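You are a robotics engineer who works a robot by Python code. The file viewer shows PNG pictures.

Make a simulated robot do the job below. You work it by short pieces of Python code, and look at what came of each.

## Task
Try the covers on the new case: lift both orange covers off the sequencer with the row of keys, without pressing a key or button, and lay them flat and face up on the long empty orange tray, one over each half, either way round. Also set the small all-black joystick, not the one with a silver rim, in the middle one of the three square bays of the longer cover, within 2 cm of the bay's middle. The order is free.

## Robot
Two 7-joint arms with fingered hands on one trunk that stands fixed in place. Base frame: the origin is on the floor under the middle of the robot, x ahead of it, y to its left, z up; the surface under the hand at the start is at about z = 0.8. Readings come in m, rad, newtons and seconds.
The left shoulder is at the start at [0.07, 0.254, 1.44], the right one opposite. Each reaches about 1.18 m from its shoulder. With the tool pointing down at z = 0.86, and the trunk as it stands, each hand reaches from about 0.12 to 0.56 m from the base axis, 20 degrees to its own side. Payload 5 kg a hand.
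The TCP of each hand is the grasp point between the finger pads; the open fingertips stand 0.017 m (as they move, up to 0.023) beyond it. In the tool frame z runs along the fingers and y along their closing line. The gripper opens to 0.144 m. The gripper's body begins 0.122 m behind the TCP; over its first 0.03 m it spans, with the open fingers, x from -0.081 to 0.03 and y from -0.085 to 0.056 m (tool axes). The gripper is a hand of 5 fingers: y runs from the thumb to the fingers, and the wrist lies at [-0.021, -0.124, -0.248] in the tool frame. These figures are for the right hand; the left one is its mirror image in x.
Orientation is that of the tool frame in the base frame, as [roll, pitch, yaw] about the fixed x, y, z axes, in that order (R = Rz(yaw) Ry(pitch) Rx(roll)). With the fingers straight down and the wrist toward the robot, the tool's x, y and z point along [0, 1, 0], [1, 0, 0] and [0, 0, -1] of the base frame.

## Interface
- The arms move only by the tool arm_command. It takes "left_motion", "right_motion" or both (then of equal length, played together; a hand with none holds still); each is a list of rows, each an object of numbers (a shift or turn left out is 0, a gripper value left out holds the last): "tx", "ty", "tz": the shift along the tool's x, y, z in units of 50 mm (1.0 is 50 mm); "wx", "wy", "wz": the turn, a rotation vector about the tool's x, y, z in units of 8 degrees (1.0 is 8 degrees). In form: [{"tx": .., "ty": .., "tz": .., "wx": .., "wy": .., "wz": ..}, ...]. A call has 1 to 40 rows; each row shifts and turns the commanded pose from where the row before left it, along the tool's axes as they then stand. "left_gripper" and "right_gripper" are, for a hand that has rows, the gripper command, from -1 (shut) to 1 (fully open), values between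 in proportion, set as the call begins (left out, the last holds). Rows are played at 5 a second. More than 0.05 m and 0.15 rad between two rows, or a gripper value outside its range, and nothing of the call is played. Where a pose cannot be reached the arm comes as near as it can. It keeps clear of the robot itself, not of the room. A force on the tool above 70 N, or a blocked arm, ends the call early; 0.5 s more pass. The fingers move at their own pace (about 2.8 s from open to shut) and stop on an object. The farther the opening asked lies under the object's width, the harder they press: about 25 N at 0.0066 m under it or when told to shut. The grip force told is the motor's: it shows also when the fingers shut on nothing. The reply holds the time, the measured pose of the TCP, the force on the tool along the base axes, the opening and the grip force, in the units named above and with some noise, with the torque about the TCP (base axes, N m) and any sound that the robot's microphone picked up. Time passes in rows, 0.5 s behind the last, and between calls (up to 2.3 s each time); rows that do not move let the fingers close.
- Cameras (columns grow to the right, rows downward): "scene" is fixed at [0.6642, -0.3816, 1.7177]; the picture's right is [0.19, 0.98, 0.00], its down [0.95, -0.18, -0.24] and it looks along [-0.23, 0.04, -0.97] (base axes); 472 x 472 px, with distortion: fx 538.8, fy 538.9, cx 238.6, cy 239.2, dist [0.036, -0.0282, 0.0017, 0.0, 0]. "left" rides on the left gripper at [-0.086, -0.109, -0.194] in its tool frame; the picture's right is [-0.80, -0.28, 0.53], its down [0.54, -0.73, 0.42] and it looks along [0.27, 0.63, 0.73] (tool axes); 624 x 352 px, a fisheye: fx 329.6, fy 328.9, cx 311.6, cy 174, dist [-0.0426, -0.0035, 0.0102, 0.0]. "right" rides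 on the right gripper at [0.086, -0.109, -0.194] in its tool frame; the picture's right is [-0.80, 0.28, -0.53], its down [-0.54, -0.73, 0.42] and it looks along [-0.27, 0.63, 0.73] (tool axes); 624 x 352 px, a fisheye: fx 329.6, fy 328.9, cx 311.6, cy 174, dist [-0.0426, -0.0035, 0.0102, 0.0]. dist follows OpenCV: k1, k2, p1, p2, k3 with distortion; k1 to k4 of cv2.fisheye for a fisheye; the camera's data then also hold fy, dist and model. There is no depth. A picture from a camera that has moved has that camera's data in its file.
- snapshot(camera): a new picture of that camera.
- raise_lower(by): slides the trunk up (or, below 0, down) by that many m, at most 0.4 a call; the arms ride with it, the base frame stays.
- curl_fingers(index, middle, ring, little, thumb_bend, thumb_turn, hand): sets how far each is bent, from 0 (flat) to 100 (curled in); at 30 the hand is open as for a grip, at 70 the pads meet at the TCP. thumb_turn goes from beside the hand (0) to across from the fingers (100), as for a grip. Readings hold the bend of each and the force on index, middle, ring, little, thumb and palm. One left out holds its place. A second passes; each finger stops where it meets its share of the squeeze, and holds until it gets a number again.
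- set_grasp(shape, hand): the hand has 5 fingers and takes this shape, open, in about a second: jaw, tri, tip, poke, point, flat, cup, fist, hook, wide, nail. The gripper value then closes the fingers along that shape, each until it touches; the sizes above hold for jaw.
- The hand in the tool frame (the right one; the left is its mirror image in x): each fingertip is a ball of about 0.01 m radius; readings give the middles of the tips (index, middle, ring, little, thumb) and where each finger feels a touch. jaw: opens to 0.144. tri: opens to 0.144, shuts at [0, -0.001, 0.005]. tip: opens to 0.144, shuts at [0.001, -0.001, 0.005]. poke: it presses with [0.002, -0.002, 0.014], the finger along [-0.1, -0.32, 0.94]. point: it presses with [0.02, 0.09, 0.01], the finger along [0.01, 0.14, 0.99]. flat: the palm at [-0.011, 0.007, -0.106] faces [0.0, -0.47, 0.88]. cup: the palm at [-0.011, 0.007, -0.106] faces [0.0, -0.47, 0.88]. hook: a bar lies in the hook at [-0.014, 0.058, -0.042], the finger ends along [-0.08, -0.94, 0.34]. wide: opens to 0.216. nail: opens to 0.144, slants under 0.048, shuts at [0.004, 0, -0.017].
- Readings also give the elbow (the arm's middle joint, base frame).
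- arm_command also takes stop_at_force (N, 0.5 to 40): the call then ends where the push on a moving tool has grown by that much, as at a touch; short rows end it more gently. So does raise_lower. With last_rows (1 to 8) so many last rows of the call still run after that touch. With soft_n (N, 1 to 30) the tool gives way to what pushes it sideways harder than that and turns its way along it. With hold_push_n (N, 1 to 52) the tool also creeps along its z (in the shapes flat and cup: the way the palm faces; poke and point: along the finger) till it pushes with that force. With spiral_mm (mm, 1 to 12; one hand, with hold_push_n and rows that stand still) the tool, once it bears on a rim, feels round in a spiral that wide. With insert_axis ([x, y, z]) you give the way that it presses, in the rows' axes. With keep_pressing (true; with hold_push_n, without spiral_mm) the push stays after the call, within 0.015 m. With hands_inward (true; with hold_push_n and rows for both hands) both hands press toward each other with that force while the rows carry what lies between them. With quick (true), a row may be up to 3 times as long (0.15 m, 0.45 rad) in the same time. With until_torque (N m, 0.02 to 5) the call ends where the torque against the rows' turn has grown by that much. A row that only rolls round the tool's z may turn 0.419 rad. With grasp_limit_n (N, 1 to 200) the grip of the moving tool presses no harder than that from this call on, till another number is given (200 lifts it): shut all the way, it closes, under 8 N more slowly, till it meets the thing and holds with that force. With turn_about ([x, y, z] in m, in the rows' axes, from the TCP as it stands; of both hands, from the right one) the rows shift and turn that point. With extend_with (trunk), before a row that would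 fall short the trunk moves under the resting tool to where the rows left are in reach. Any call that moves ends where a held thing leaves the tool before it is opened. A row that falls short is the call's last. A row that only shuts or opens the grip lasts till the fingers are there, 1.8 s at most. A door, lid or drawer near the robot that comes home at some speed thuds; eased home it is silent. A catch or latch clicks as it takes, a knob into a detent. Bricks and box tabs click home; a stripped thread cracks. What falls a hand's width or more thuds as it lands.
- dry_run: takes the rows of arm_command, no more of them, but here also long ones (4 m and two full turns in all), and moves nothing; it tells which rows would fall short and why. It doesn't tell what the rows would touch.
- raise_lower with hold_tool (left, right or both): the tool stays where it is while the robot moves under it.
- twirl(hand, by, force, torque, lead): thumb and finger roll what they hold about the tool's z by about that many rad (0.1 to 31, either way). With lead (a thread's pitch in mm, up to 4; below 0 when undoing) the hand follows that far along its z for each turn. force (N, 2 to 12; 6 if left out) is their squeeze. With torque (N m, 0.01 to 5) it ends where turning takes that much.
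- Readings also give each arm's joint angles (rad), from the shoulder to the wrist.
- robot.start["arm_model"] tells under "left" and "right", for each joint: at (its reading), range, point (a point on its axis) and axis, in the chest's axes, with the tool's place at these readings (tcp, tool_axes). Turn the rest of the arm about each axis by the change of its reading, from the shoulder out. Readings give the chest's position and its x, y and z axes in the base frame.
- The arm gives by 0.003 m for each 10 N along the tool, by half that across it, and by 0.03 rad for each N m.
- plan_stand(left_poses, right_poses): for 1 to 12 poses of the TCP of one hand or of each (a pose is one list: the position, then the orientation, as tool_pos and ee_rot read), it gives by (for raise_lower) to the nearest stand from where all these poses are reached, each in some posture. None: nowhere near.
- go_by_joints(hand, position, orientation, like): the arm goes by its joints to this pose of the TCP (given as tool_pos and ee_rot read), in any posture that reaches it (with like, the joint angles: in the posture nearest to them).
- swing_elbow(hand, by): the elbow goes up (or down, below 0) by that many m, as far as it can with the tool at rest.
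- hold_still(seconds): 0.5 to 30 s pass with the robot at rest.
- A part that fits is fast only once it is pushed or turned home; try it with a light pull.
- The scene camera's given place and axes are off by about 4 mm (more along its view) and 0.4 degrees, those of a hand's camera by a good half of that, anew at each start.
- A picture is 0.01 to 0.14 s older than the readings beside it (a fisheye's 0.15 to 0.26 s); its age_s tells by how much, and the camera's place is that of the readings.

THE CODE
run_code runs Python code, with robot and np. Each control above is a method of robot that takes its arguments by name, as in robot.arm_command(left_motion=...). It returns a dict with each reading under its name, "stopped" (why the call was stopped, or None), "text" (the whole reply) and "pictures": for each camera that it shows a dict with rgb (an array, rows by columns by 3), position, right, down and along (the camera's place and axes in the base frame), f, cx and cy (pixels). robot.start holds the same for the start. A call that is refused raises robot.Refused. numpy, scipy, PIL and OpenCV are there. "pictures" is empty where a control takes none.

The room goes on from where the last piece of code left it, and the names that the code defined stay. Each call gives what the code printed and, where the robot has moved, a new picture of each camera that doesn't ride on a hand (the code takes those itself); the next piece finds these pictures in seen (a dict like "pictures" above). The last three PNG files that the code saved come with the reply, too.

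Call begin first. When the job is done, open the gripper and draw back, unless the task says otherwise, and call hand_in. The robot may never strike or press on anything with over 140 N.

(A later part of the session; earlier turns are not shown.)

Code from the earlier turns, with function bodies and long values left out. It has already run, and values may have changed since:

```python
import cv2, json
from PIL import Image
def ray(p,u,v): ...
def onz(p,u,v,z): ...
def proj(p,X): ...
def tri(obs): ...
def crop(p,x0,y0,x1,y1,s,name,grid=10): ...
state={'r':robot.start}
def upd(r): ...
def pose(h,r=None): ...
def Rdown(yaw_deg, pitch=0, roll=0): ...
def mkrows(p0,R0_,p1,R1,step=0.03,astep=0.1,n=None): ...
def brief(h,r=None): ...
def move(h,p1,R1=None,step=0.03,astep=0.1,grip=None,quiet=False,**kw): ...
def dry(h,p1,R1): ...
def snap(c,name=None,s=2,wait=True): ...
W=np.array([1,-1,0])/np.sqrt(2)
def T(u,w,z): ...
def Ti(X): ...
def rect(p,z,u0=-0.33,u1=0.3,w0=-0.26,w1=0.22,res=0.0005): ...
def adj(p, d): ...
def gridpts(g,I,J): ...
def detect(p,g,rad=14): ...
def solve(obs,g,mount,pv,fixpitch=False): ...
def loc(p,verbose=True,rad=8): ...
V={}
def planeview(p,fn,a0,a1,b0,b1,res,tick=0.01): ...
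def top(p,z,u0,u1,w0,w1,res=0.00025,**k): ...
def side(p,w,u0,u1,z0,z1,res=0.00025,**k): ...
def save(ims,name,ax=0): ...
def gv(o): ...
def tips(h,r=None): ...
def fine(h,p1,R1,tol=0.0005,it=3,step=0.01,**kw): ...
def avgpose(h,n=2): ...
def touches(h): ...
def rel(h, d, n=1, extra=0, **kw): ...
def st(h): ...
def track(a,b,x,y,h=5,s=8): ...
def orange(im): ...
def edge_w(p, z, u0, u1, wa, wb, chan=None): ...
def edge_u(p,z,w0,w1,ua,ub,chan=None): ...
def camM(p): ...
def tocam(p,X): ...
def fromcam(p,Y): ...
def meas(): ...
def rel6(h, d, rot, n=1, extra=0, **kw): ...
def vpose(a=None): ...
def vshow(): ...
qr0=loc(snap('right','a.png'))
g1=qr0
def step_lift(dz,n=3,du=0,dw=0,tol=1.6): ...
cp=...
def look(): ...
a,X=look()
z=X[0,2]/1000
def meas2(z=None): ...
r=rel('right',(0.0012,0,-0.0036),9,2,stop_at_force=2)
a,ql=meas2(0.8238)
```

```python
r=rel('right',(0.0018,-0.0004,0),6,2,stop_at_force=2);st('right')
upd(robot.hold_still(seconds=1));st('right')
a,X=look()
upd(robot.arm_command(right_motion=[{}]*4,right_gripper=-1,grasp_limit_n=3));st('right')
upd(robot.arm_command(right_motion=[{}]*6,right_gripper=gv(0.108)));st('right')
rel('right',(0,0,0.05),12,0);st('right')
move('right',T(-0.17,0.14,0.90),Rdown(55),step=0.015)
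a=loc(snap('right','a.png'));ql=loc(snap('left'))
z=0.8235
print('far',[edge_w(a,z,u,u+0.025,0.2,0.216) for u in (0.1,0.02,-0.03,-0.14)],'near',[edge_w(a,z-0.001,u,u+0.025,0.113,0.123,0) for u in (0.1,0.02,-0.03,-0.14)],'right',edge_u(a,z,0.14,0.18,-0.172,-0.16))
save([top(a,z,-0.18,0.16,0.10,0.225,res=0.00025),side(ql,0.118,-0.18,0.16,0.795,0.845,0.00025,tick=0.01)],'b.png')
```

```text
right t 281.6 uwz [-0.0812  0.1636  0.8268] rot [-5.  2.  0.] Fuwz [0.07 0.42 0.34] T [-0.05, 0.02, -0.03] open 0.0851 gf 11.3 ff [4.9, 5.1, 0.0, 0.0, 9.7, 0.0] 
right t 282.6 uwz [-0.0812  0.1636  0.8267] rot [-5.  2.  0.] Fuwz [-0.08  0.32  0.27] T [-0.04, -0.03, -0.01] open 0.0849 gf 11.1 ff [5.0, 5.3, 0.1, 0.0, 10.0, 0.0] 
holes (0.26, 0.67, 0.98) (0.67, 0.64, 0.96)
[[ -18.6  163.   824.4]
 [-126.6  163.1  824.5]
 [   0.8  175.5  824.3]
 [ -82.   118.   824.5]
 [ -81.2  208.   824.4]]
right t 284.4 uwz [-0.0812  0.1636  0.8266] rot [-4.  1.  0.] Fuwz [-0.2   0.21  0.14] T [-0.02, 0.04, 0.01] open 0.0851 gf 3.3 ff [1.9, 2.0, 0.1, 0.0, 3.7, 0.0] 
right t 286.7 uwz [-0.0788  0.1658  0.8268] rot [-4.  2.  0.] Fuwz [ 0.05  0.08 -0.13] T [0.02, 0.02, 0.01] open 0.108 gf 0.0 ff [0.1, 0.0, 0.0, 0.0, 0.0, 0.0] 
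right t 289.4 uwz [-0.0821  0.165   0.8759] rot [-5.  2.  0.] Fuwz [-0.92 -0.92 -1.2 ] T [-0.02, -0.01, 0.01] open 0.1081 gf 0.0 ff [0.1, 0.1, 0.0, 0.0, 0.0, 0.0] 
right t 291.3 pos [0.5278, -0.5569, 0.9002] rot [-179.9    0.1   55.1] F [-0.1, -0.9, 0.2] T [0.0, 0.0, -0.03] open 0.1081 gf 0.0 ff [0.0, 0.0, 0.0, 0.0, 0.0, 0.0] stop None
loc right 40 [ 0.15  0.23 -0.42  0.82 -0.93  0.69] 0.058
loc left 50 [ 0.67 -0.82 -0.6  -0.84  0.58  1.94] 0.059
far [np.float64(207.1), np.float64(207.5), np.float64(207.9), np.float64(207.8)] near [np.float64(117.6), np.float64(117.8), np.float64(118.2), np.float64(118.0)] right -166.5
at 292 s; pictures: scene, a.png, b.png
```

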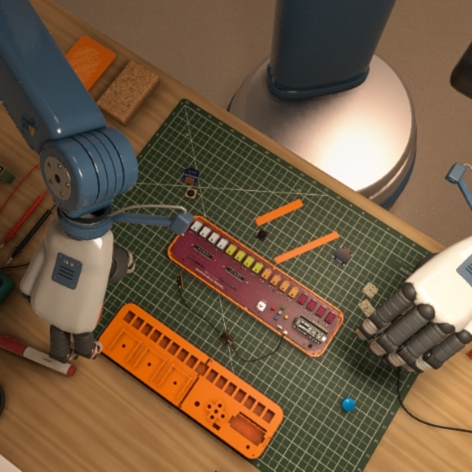

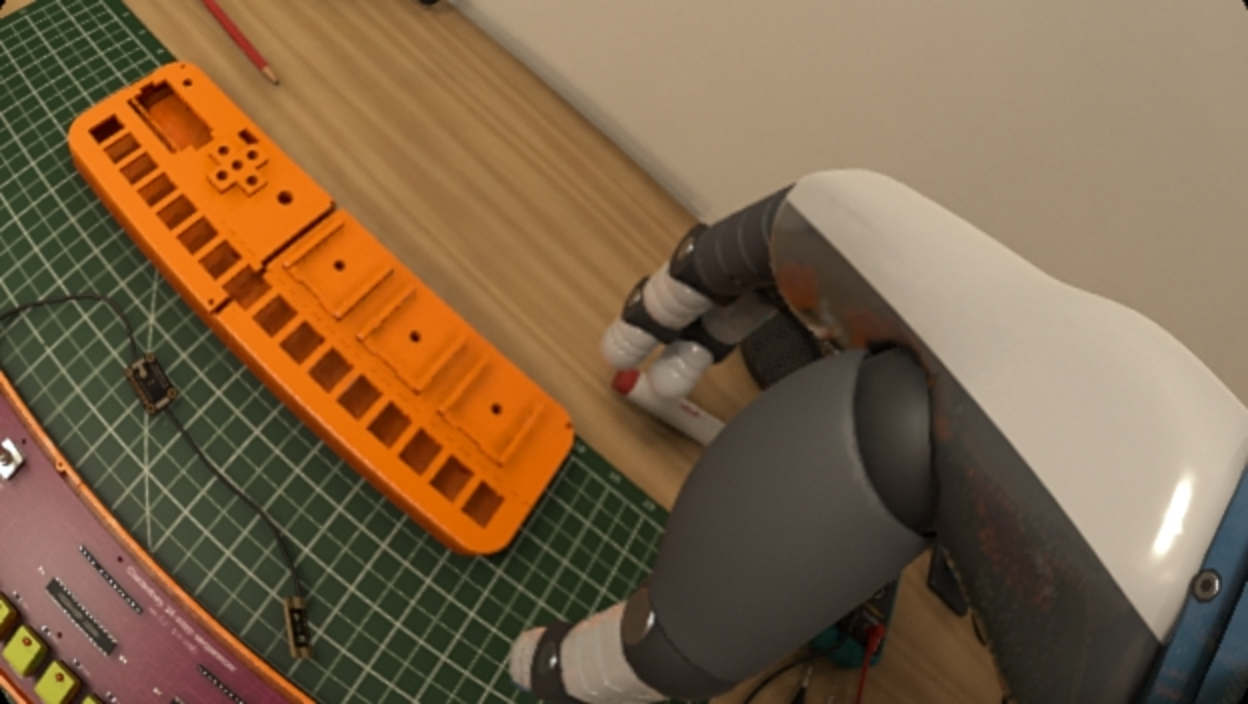

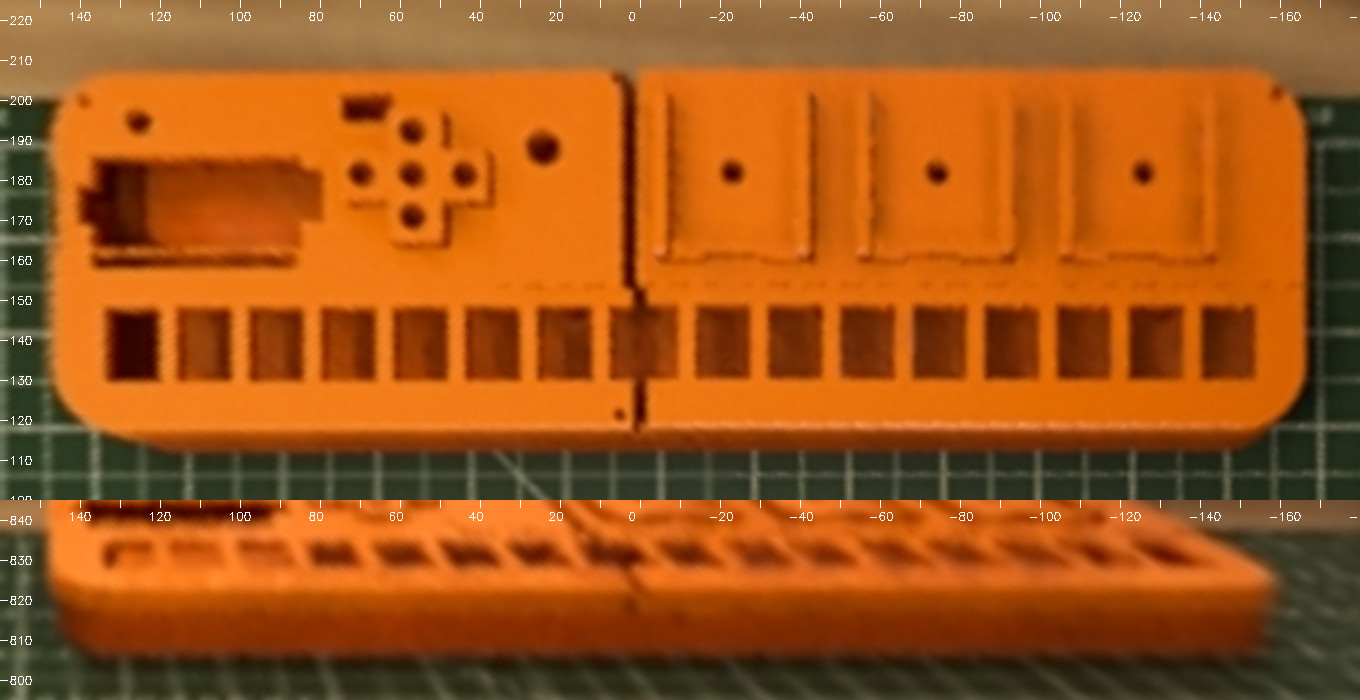

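```python
TA=a
move('right',T(-0.12,-0.03,0.905),Rdown(50),step=0.02)
r=upd(robot.set_grasp(shape='nail',hand='right'))
for o in (0.048,0.028,0.017,0.028):
    r=upd(robot.arm_command(right_motion=[{}]*4,right_gripper=gv(o)))
    print(o,r['right_opening'],r['right_bend']);print(np.array(r['right_fingertips']))
a=loc(snap('right','a.png'));ql=loc(snap('left','c.png'))
ims=[]
for zz in (0.803,0.808,0.812):
    ims.append(np.concatenate([top(q,zz,-0.066,-0.026,-0.122,-0.082,res=0.000125,tick=0.005) for q in (a,g1,V['R4'],ql)],1))
save(ims,'b.png')
print([Ti(q['position']) for q in (a,g1,V['R4'],ql)])
```

```text
right t 294.7 pos [0.4435, -0.4004, 0.9058] rot [179.7  -0.1  50. ] F [-0.2, 0.1, -0.1] T [0.02, -0.02, -0.02] open 0.1081 gf 0.0 ff [0.0, 0.1, 0.0, 0.2, 0.0, 0.0] stop None
0.048 0.0489 [66.0, 93.0, 95.0, 96.0, 48.0, 100.0]
[[ 0.0019  0.0342 -0.0155]
 [-0.0117 -0.0065 -0.0659]
 [-0.0349 -0.0099 -0.0778]
 [-0.0507 -0.0124 -0.0874]
 [ 0.0012 -0.0362 -0.0173]]
0.028 0.0277 [72.0, 93.0, 95.0, 96.0, 48.0, 100.0]
[[ 0.0027  0.0243 -0.0163]
 [-0.0118 -0.0064 -0.0673]
 [-0.0349 -0.0099 -0.0778]
 [-0.0524 -0.0104 -0.0877]
 [ 0.0029 -0.0254 -0.0167]]
0.017 0.0171 [73.0, 93.0, 95.0, 96.0, 51.0, 100.0]
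[[ 0.0045  0.019  -0.015 ]
 [-0.0123 -0.0054 -0.0666]
 [-0.0349 -0.0099 -0.0778]
 [-0.0514 -0.0127 -0.0885]
 [ 0.0029 -0.0199 -0.0181]]
0.028 0.025 [71.0, 93.0, 95.0, 96.0, 48.0, 100.0]
[[ 0.0031  0.0238 -0.0163]
 [-0.0123 -0.0054 -0.0666]
 [-0.0349 -0.0099 -0.0778]
 [-0.0514 -0.0127 -0.0885]
 [ 0.0034 -0.0251 -0.0188]]
loc right 85 [ 0.29  0.88 -0.14 -1.83 -0.01  0.36] 0.059
loc left 47 [ 0.57 -0.71 -0.66 -0.49  0.38  1.33] 0.066
[array([-0.0432, -0.1433,  1.0971]), array([ 0.0063, -0.1274,  1.0179]), array([-0.0566, -0.2501,  0.9523]), array([ 0.1495, -0.2764,  0.9793])]
at 304 s; pictures: scene, a.png, c.png, b.png
```

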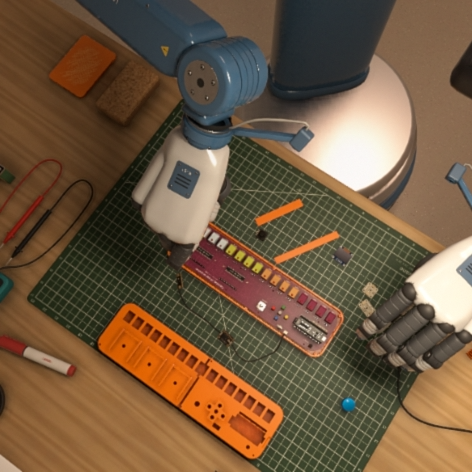

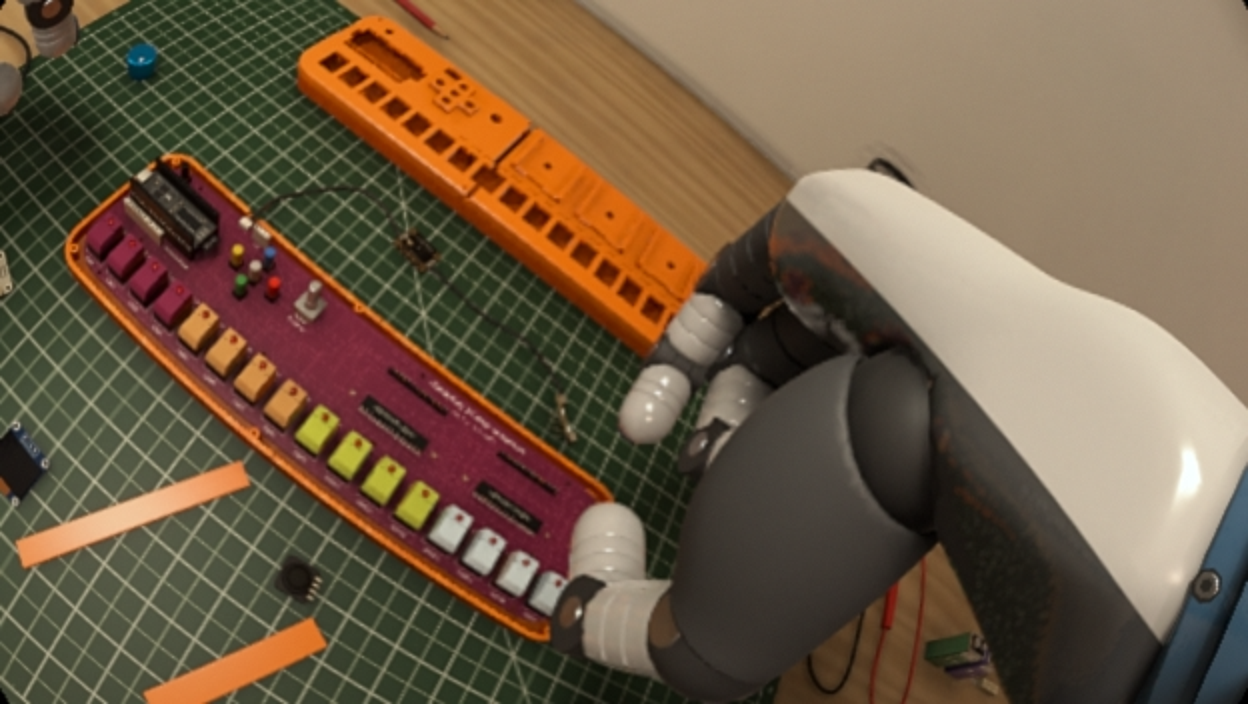

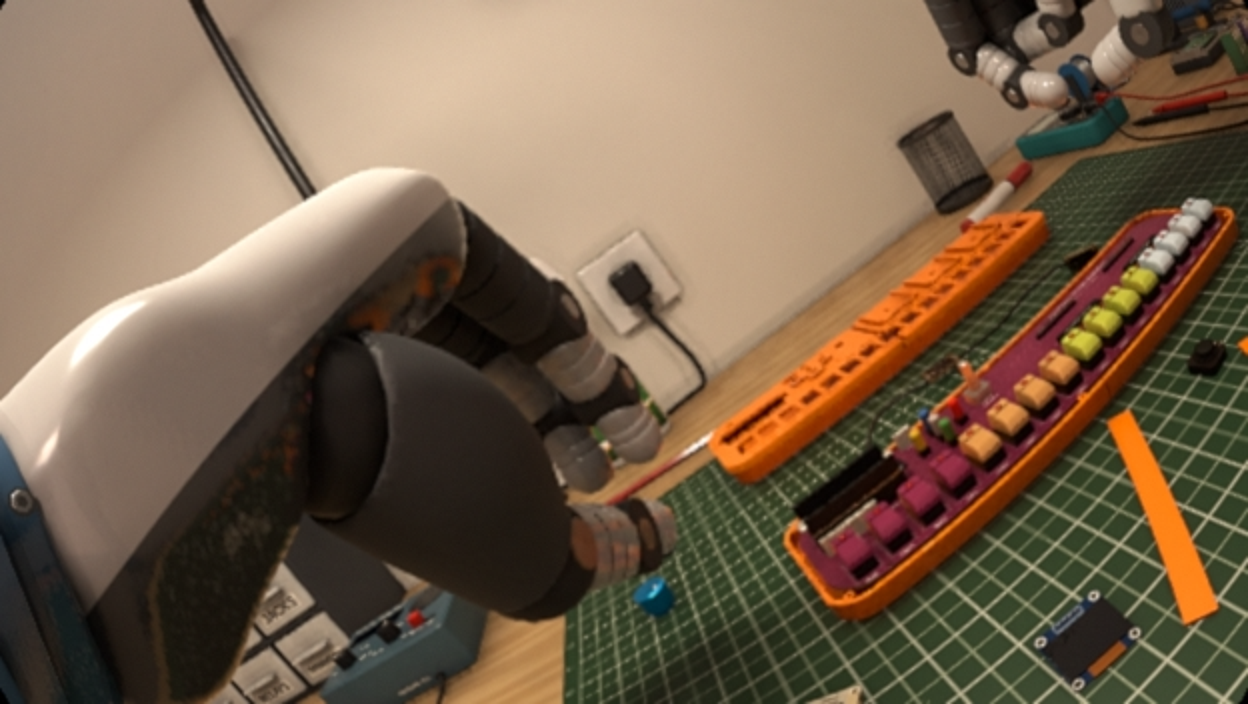

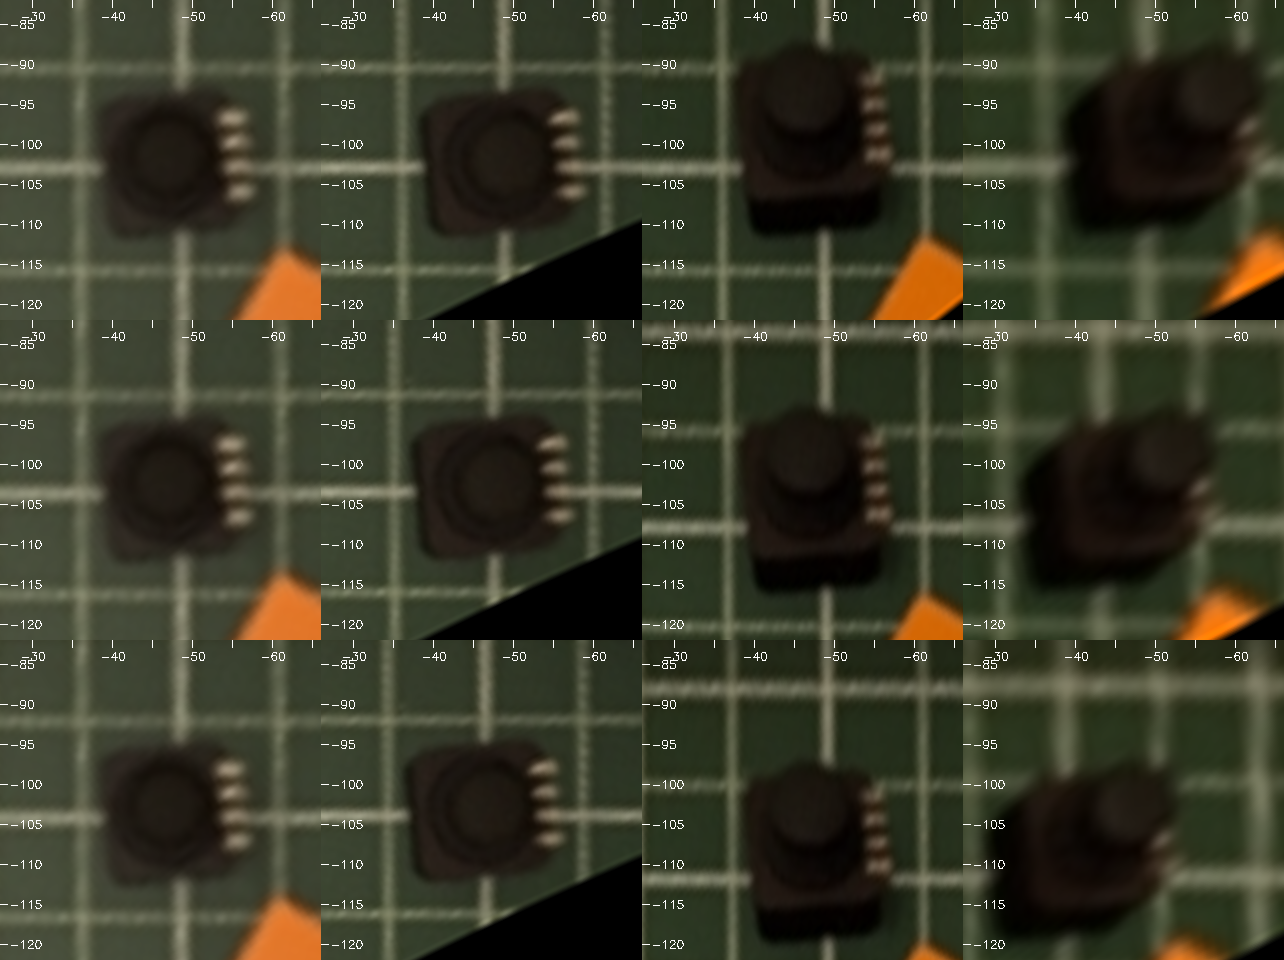

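```python
RJ=Rdown(141)
dry('right',T(-0.047,-0.103,0.89),RJ)
print(robot.plan_stand(right_poses=[list(T(-0.047,-0.103,0.80))+[np.pi,0,np.radians(141)],list(T(-0.047,-0.103,0.88))+[np.pi,0,np.radians(141)],list(T(-0.074,0.184,0.82))+[np.pi,0,np.radians(51)]])['text'])
print(state['r']['right_joint angles'],state['r']['right_elbow'])
```

```text
every row is in reach
right fingertips at the last pose, as now bent (base frame): [[0.453, -0.278, 0.905], [0.447, -0.31, 0.957], [0.462, -0.329, 0.967], [0.474, -0.341, 0.977], [0.423, -0.316, 0.908]]
by: 0.0
[-0.405, 0.766, -0.218, 2.309, -0.063, -1.466, 1.339] [-0.034, -0.573, 1.1607]
at 304 s; pictures: scene
```

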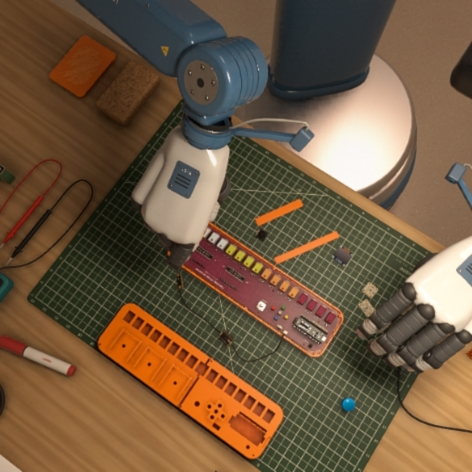

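```python
move('left',T(0.19,-0.07,0.905),Rdown(18,45),step=0.01,astep=0.05)
move('right',T(-0.047,-0.103,0.89),RJ,step=0.01,astep=0.06)
print(state['r']['right_joint angles'],state['r']['right_elbow'])
move('right',T(-0.047,-0.103,0.84),RJ,step=0.006,stop_at_force=3)
print(state['r']['right_joint angles'],state['r']['right_elbow'])
p,R,a=vshow();print(Ti(tips('right')))
Image.fromarray(a['rgb']).resize((1248,704),Image.BICUBIC).save('a.png')
ql=loc(snap('left','b.png'))
```

```text
left t 305.5 pos [0.6314, -0.1538, 0.9051] rot [134.7  -0.1  18.1] F [0.1, -0.2, -0.7] T [0.0, -0.02, 0.03] open 0.0136 gf 0.0 ff [0.1, 0.1, 0.0, 0.0, 0.1, 0.0] stop None
right t 311.4 pos [0.4412, -0.2983, 0.8901] rot [-179.8   -0.2  140.8] F [-0.3, 0.4, 0.4] T [-0.11, 0.01, 0.04] open 0.025 gf 0.1 ff [0.1, 0.1, 0.0, 0.0, 0.1, 0.1] stop None
[0.052, 1.26, -0.806, 2.161, 0.857, -0.546, -0.017] [0.1032, -0.6935, 1.3218]
right t 313.8 pos [0.4419, -0.2985, 0.8383] rot [-179.8   -0.2  140.7] F [0.1, 1.2, -1.5] T [-0.01, 0.02, -0.01] open 0.025 gf 0.1 ff [0.0, 0.0, 0.0, 0.1, 0.1, 0.0] stop None
[0.045, 1.185, -0.845, 2.056, 0.843, -0.504, -0.079] [0.1025, -0.6786, 1.2922]
seen TCP [-0.0476 -0.102   0.8385] rot uwz deg [ 0.1   0.02 95.68]
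[[-0.0237 -0.1083  0.8548]
 [-0.0511 -0.0899  0.9052]
 [-0.0533 -0.067   0.9163]
 [-0.0544 -0.0502  0.927 ]
 [-0.0724 -0.1037  0.8575]]
loc left 44 [ 1.73 -1.39  0.18  0.96 -0.43  0.2 ] 0.077
at 315 s; pictures: scene, a.png, b.png
```

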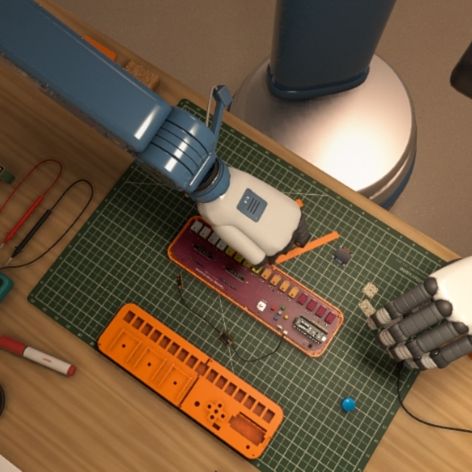

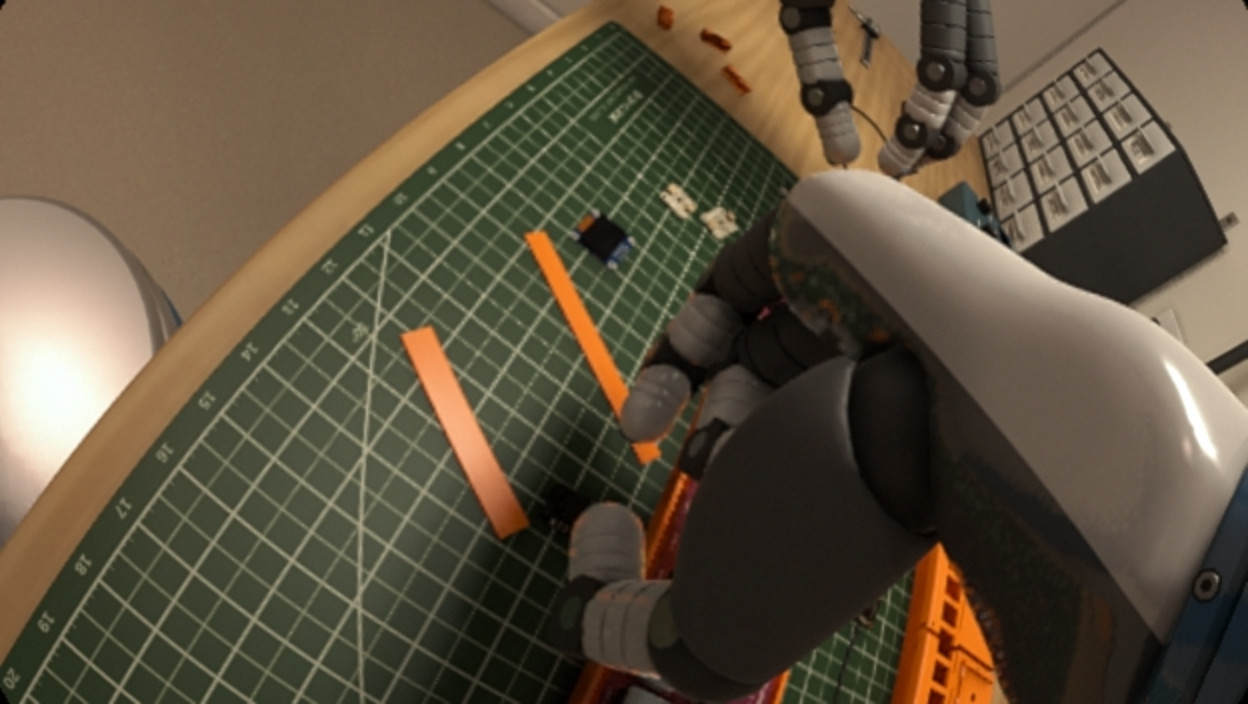

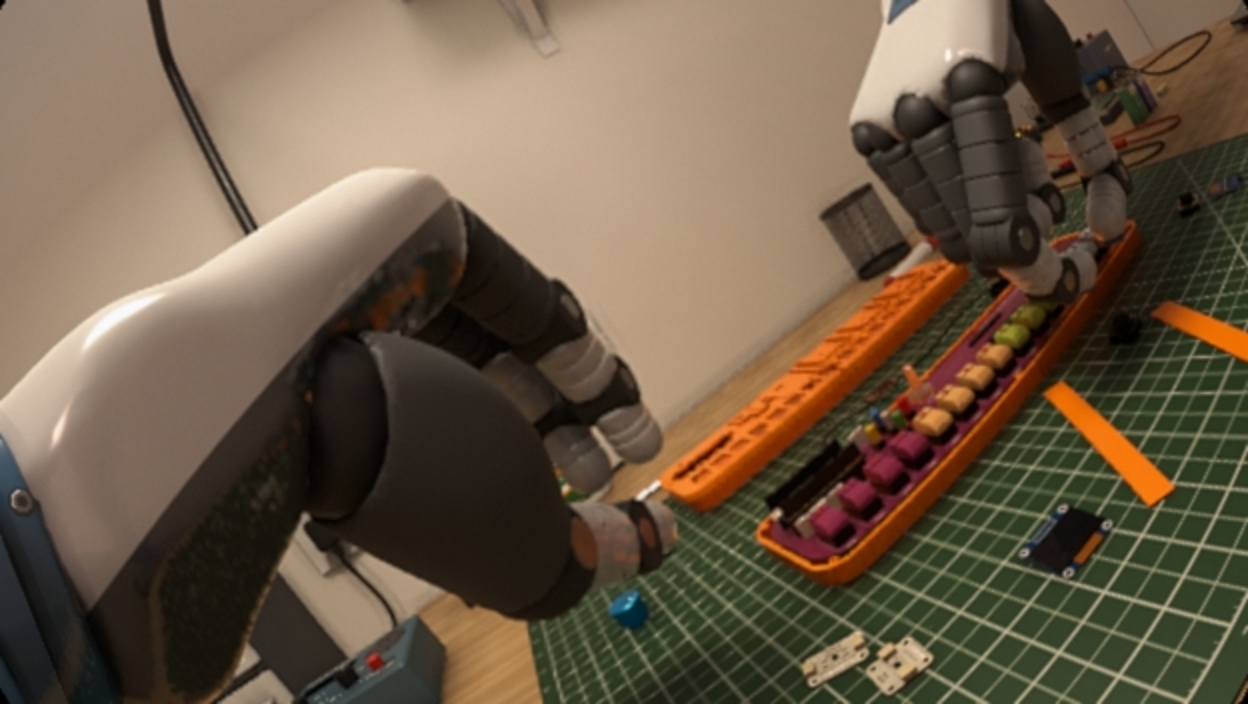

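```python
crop(ql,410,0,600,200,6,'a.png')
def onw(p,u,v,w):
    o,d=ray(p,u,v);t=(w-Ti(o)[1])/(d@W);return Ti(o+t*d)
b=np.array(Image.open('a.png'))
for k,t in enumerate(tips('right')):
    uv=proj(ql,t)[0];rad=0.0105/np.linalg.norm(t-ql['position'])*ql['f']
    cv2.circle(b,(int((uv[0]-410+.5)*6),int((uv[1]+.5)*6)),int(rad*6),(0,255,0),1)
# outline of the space over the keys raised by the 41 mm still to go
for zz,col in ((0.832+0.041,(0,255,255)),):
    for ww in (-0.055,-0.037):
        uv=proj(ql,[T(u,ww,zz) for u in np.linspace(-0.1,0.05,16)])
        cv2.polylines(b,[np.int32((uv-[410,0]+.5)*6)],False,col,1)
Image.fromarray(b).save('a.png')
```

```text
at 315 s; pictures: a.png
```

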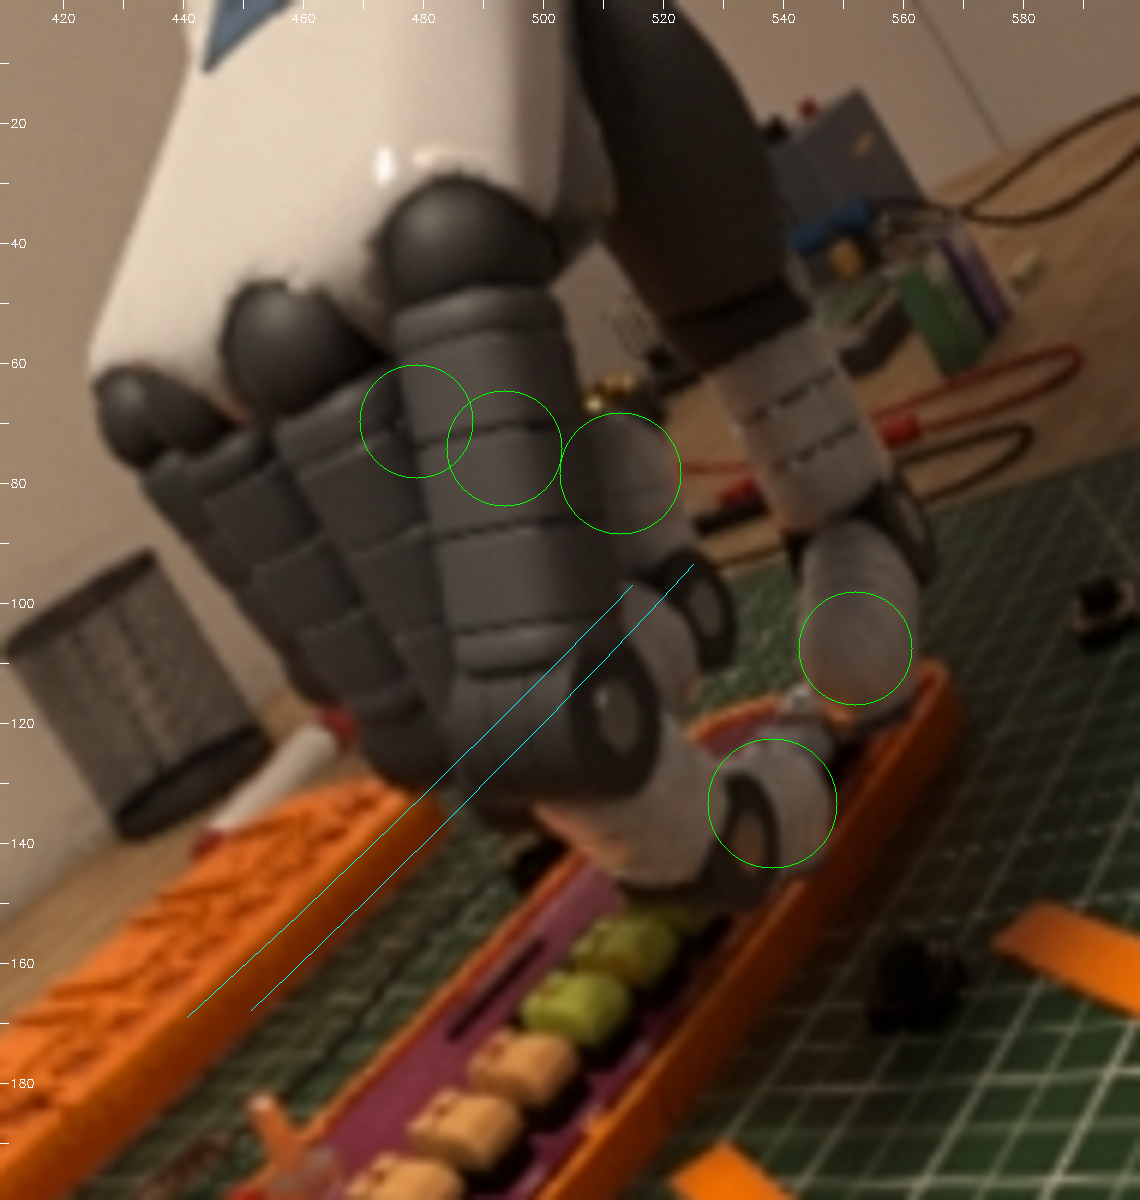

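```python
print(onw(ql,476,130,-0.072),onw(ql,476,130,-0.062),onw(ql,465,119,-0.048),onw(ql,495,137,-0.092))
upd(robot.arm_command(right_motion=[{}]*4,right_gripper=gv(0.033)));st('right')
tg=np.array([-0.0465,-0.0998,0.812])
rel('right',tg-Ti(p),10,2,stop_at_force=2)
p,R,a=vshow();tp=p+np.array(state['r']['right_fingertips'])@R.T;print(Ti(tp),Ti((tp[0]+tp[4])/2))
ql=loc(snap('left'))
def bright(q,gam=0.6):
    q=dict(q);q['rgb']=np.uint8(255*(q['rgb']/255.)**gam);return q
crop(bright(a),220,150,400,340,6,'a.png');crop(bright(ql),440,40,624,230,6,'b.png')
```

```text
[ 0.0153 -0.072   0.8891] [ 0.0068 -0.062   0.8859] [ 0.0004 -0.048   0.8975] [ 0.0163 -0.092   0.8788]
right t 316.0 uwz [-0.0474 -0.1021  0.839 ] rot [    4.     3. -1678.] Fuwz [0.01 0.13 0.08] T [0.02, 0.0, 0.01] open 0.0305 gf 0.1 ff [0.0, 0.0, 0.0, 0.1, 0.0, 0.0] 
seen TCP [-0.0462 -0.1005  0.8123] rot uwz deg [ 0.2   0.12 96.19]
[[-0.0211 -0.1065  0.8293]
 [-0.0502 -0.0875  0.8789]
 [-0.0522 -0.0645  0.89  ]
 [-0.0532 -0.0478  0.9007]
 [-0.0749 -0.1003  0.8301]] [-0.048  -0.1034  0.8297]
loc left 45 [ 1.79 -1.44  0.11  1.2  -0.46  0.22] 0.078
at 320 s; pictures: scene, a.png, b.png
```

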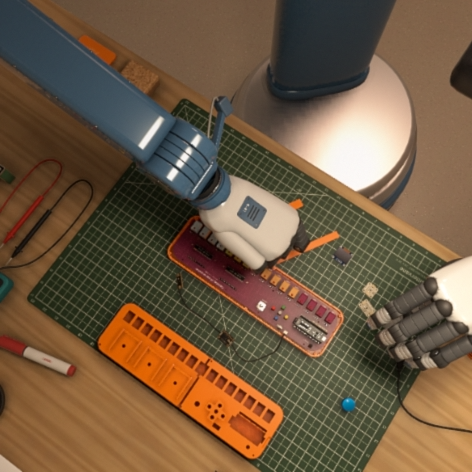

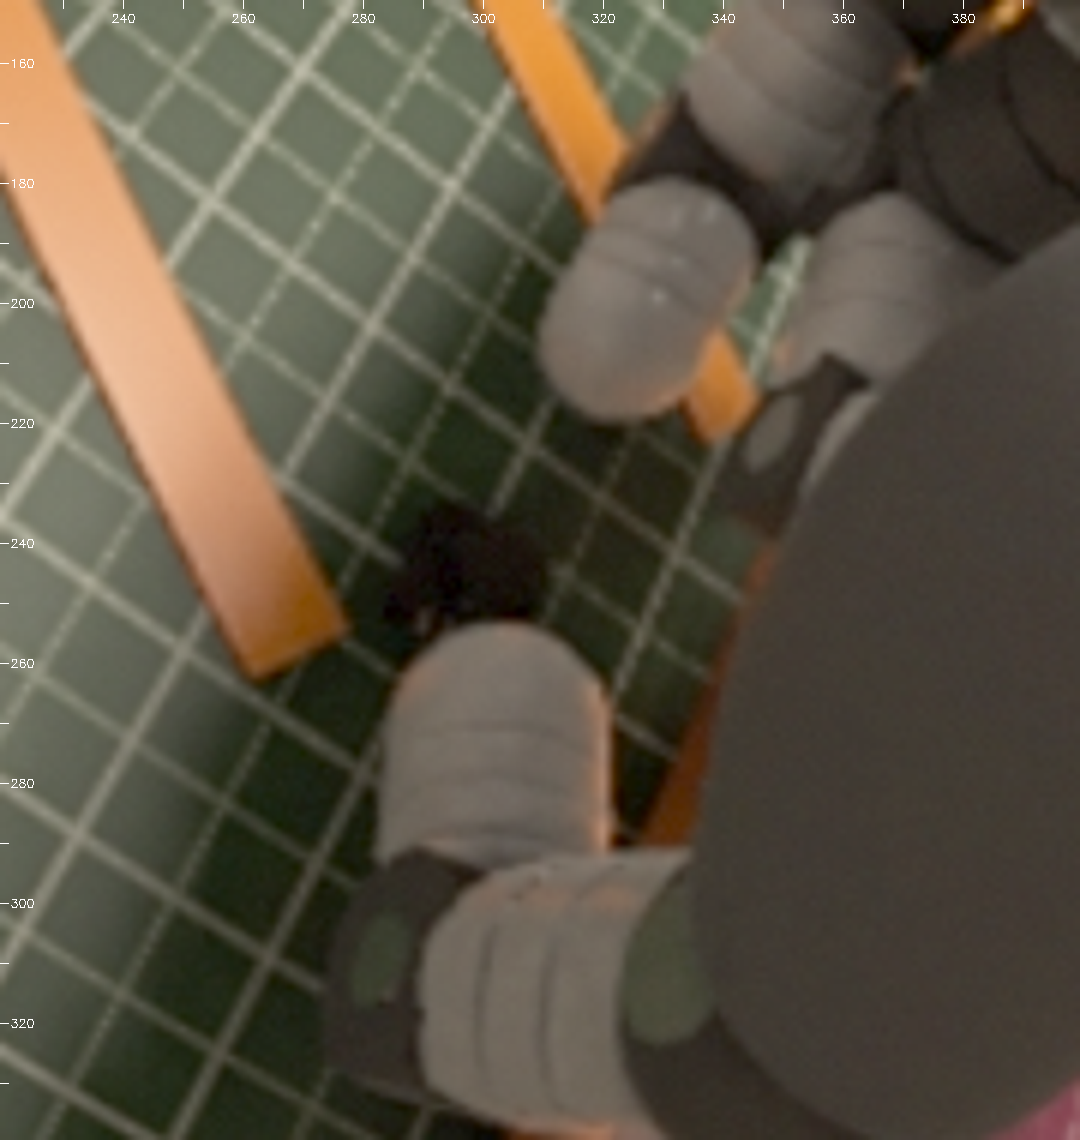

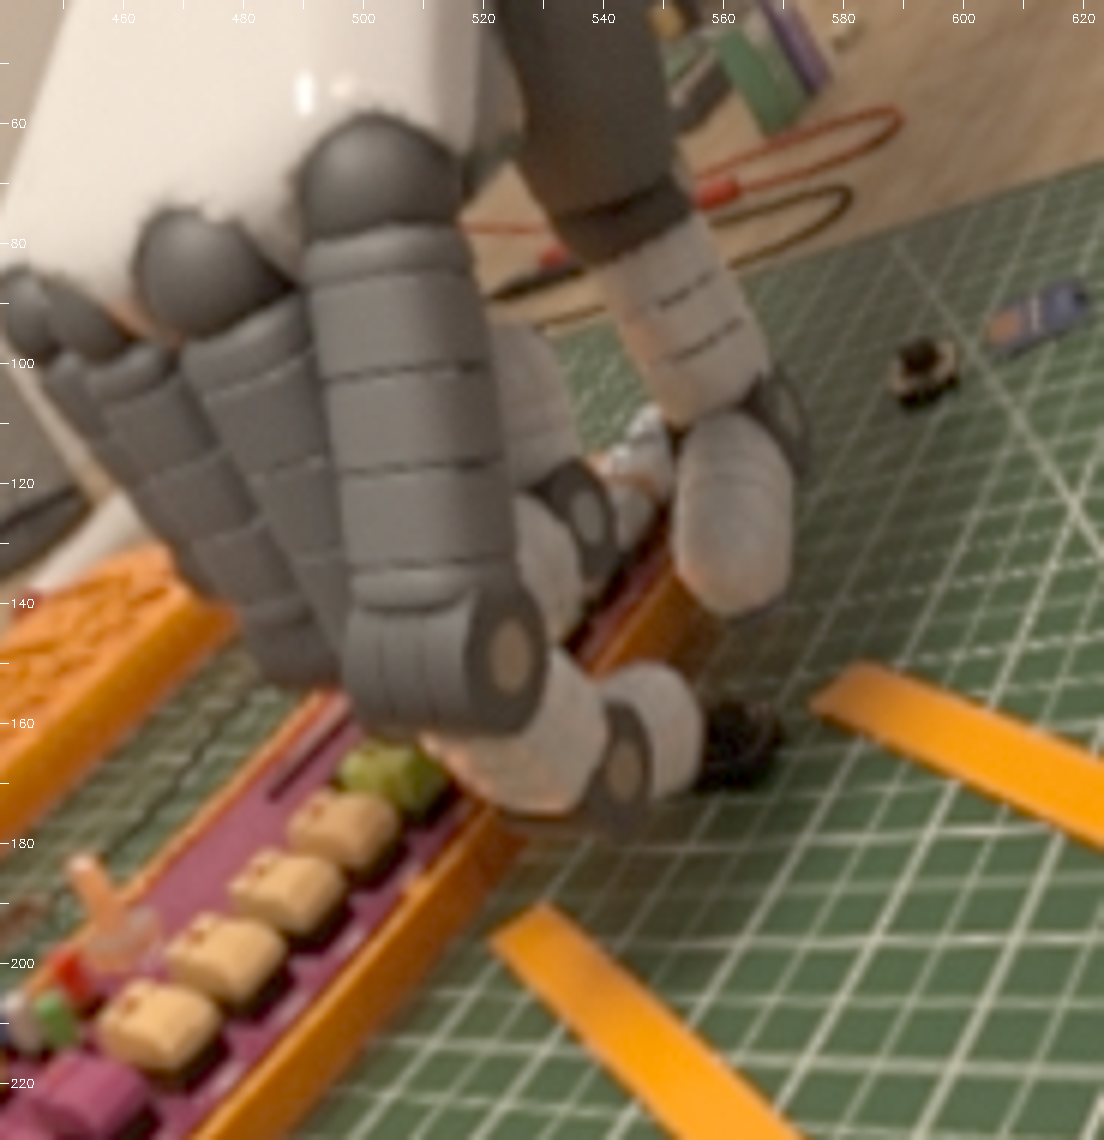

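```python
r=rel('right',(0.0003,0.0004,-0.019),24,0,stop_at_force=2.5);st('right');touches('right')
p,R,a=vshow();tp=p+np.array(state['r']['right_fingertips'])@R.T;print(Ti(tp),Ti((tp[0]+tp[4])/2));st('right')
ql=loc(snap('left'))
crop(bright(a),220,150,400,340,6,'a.png');crop(bright(ql),440,40,624,230,6,'b.png')
```

```text
right t 324.6 uwz [-0.0463 -0.1008  0.7977] rot [    3.     4. -1678.] Fuwz [0.28 0.57 3.  ] T [0.11, -0.05, 0.0] open 0.0328 gf 0.1 ff [3.2, 0.0, 0.0, 0.1, 0.0, 0.0] stopped in row 22 (right hand): the force on the tool changed by as much as was asked; the commanded pose now lies on the row's line, as far along as the tool got
touch [[0.0082, 0.0213, -0.0054], None, None, None, None]
0 [-0.026  -0.1112  0.8031]
seen TCP [-0.0459 -0.1003  0.798 ] rot uwz deg [ 0.05  0.21 96.19]
[[-0.0196 -0.1065  0.8138]
 [-0.0501 -0.0873  0.8645]
 [-0.0521 -0.0643  0.8756]
 [-0.0532 -0.0476  0.8863]
 [-0.0746 -0.1001  0.8156]] [-0.0471 -0.1033  0.8147]
right t 325.1 uwz [-0.0465 -0.1006  0.7973] rot [    3.     4. -1678.] Fuwz [-0.26  0.26  2.73] T [0.06, 0.0, -0.04] open 0.0334 gf 0.0 ff [2.4, 0.0, 0.0, 0.1, 0.1, 0.1] 
loc left 45 [ 1.8  -1.39  0.12  1.15 -0.46  0.33] 0.075
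at 326 s; pictures: scene, a.png, b.png
```

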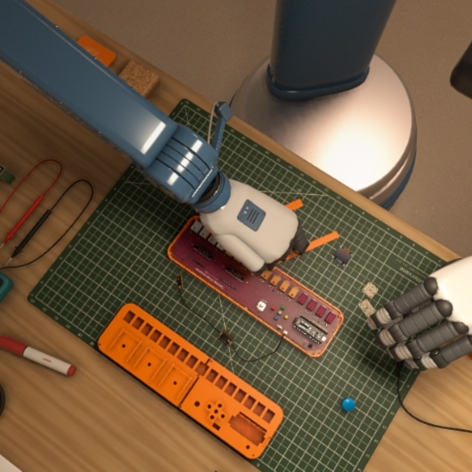

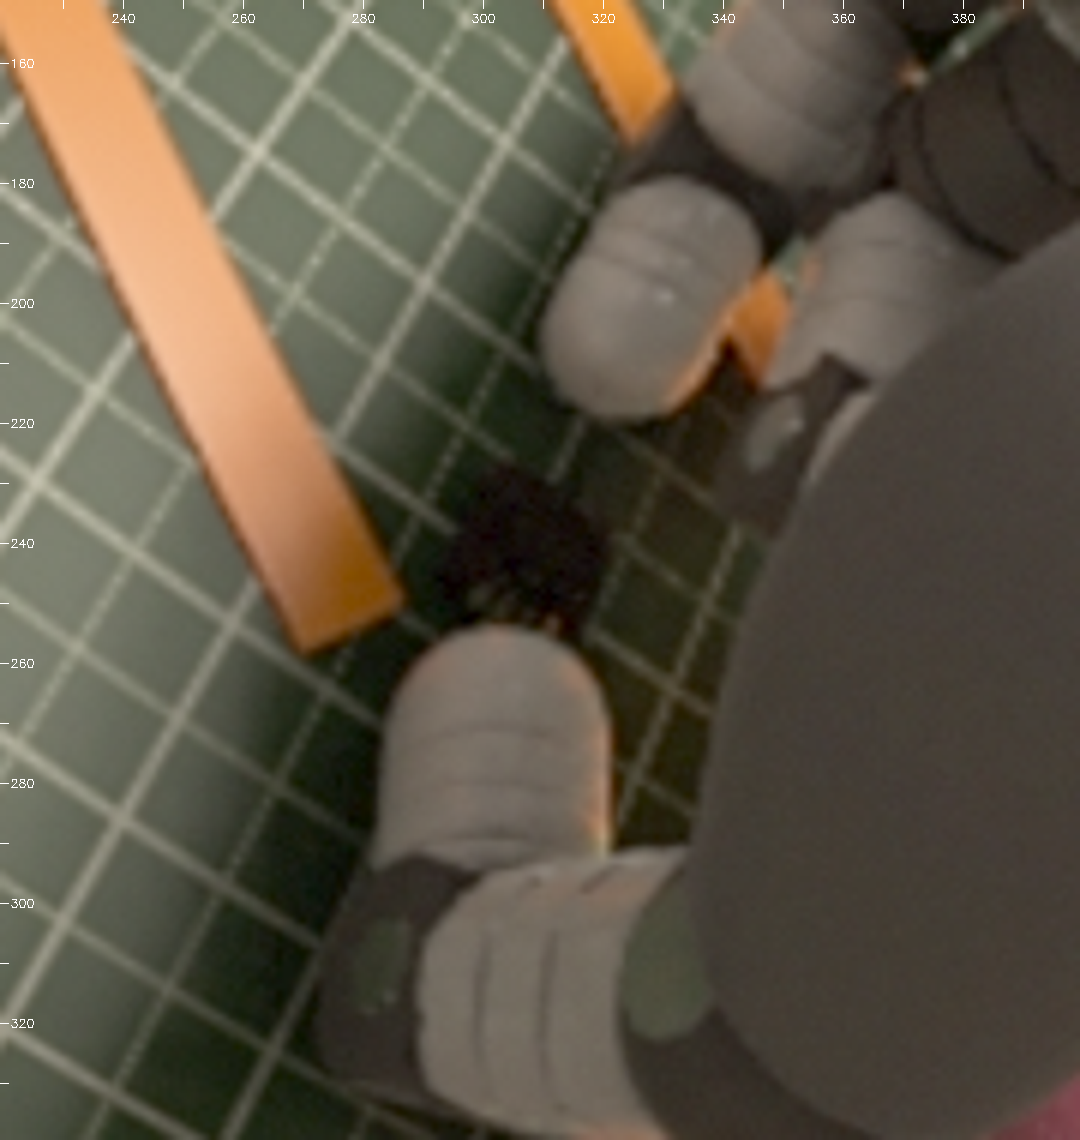

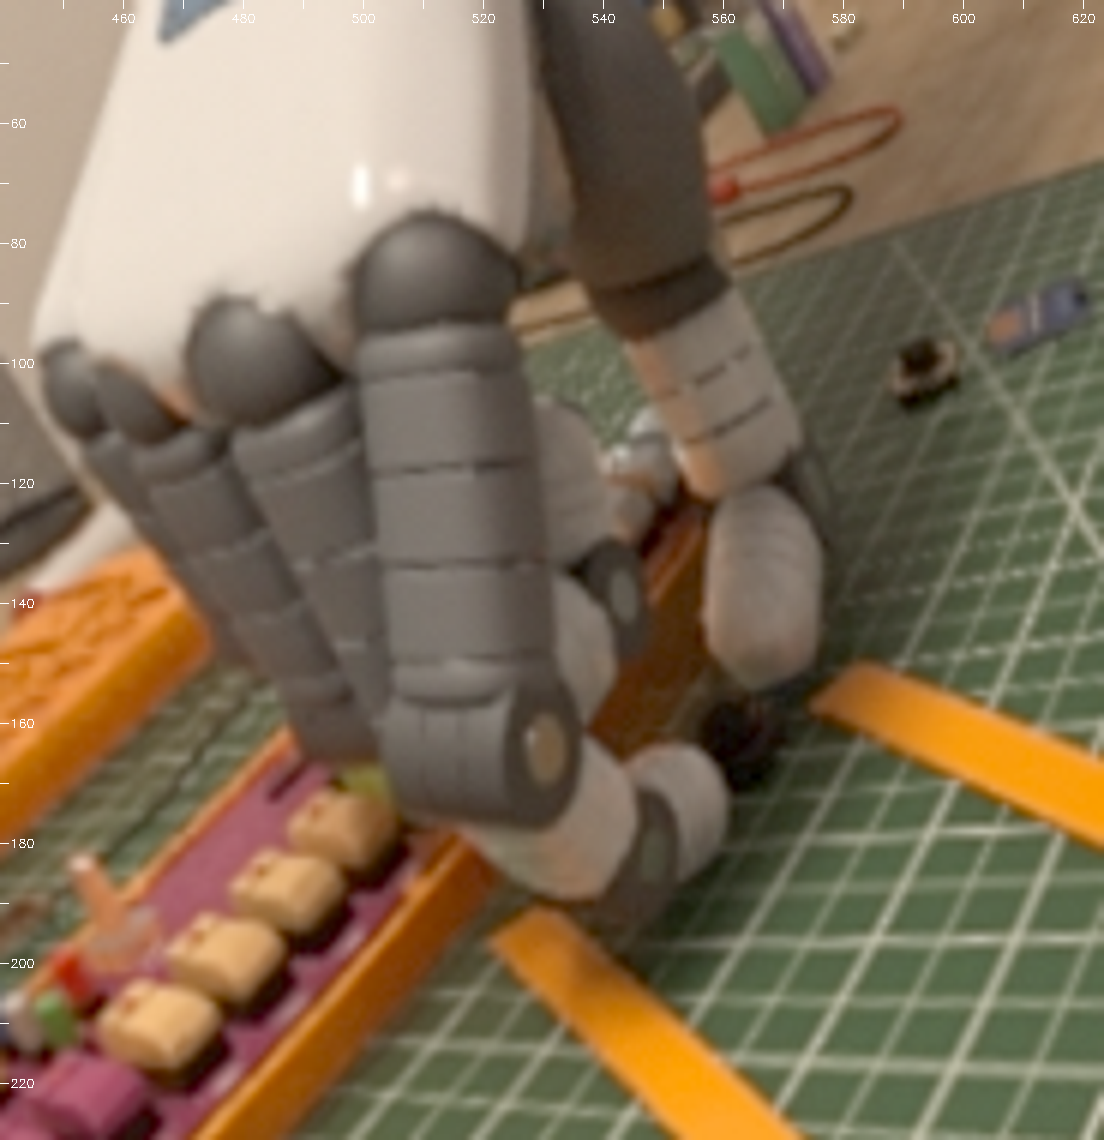

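```python
r=upd(robot.arm_command(right_motion=[{}]*8,right_gripper=-1,grasp_limit_n=5,hold_push_n=2));st('right');touches('right')
p,R,a=vshow();tp=p+np.array(state['r']['right_fingertips'])@R.T;print(Ti(tp),Ti((tp[0]+tp[4])/2));st('right');touches('right')
ql=loc(snap('left'));ja=a
crop(bright(a),220,150,400,340,6,'a.png');crop(bright(ql),440,40,624,230,6,'b.png')
```

```text
right t 329.4 uwz [-0.0466 -0.1005  0.7974] rot [    4.     3. -1678.] Fuwz [-0.17  0.25  2.19] T [-0.01, 0.02, 0.01] open 0.0091 gf 4.4 ff [5.2, 0.0, 0.0, 0.0, 5.9, 0.1] 
touch [[0.001, 0.0056, -0.0081], None, None, None, [-0.0008, -0.0108, -0.0077]]
0 [-0.0411 -0.102   0.8055]
4 [-0.0572 -0.0985  0.8051]
seen TCP [-0.0461 -0.1     0.7976] rot uwz deg [ 0.15  0.1  96.18]
[[-0.0334 -0.1072  0.8133]
 [-0.048  -0.0873  0.8791]
 [-0.0501 -0.0634  0.888 ]
 [-0.0485 -0.0472  0.8959]
 [-0.0655 -0.1007  0.8153]] [-0.0495 -0.104   0.8143]
right t 329.9 uwz [-0.0466 -0.1005  0.7974] rot [    4.     3. -1678.] Fuwz [-1.09 -0.28  3.16] T [0.0, 0.03, 0.01] open 0.0091 gf 5.1 ff [5.0, 0.0, 0.0, 0.0, 5.8, 0.0] 
touch [[0.001, 0.0053, -0.0071], None, None, None, [-0.0008, -0.0103, -0.0072]]
0 [-0.0414 -0.102   0.8045]
4 [-0.0567 -0.0986  0.8046]
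loc left 43 [ 1.82 -1.42  0.19  1.24 -0.37  0.24] 0.082
at 330 s; pictures: scene, a.png, b.png
```

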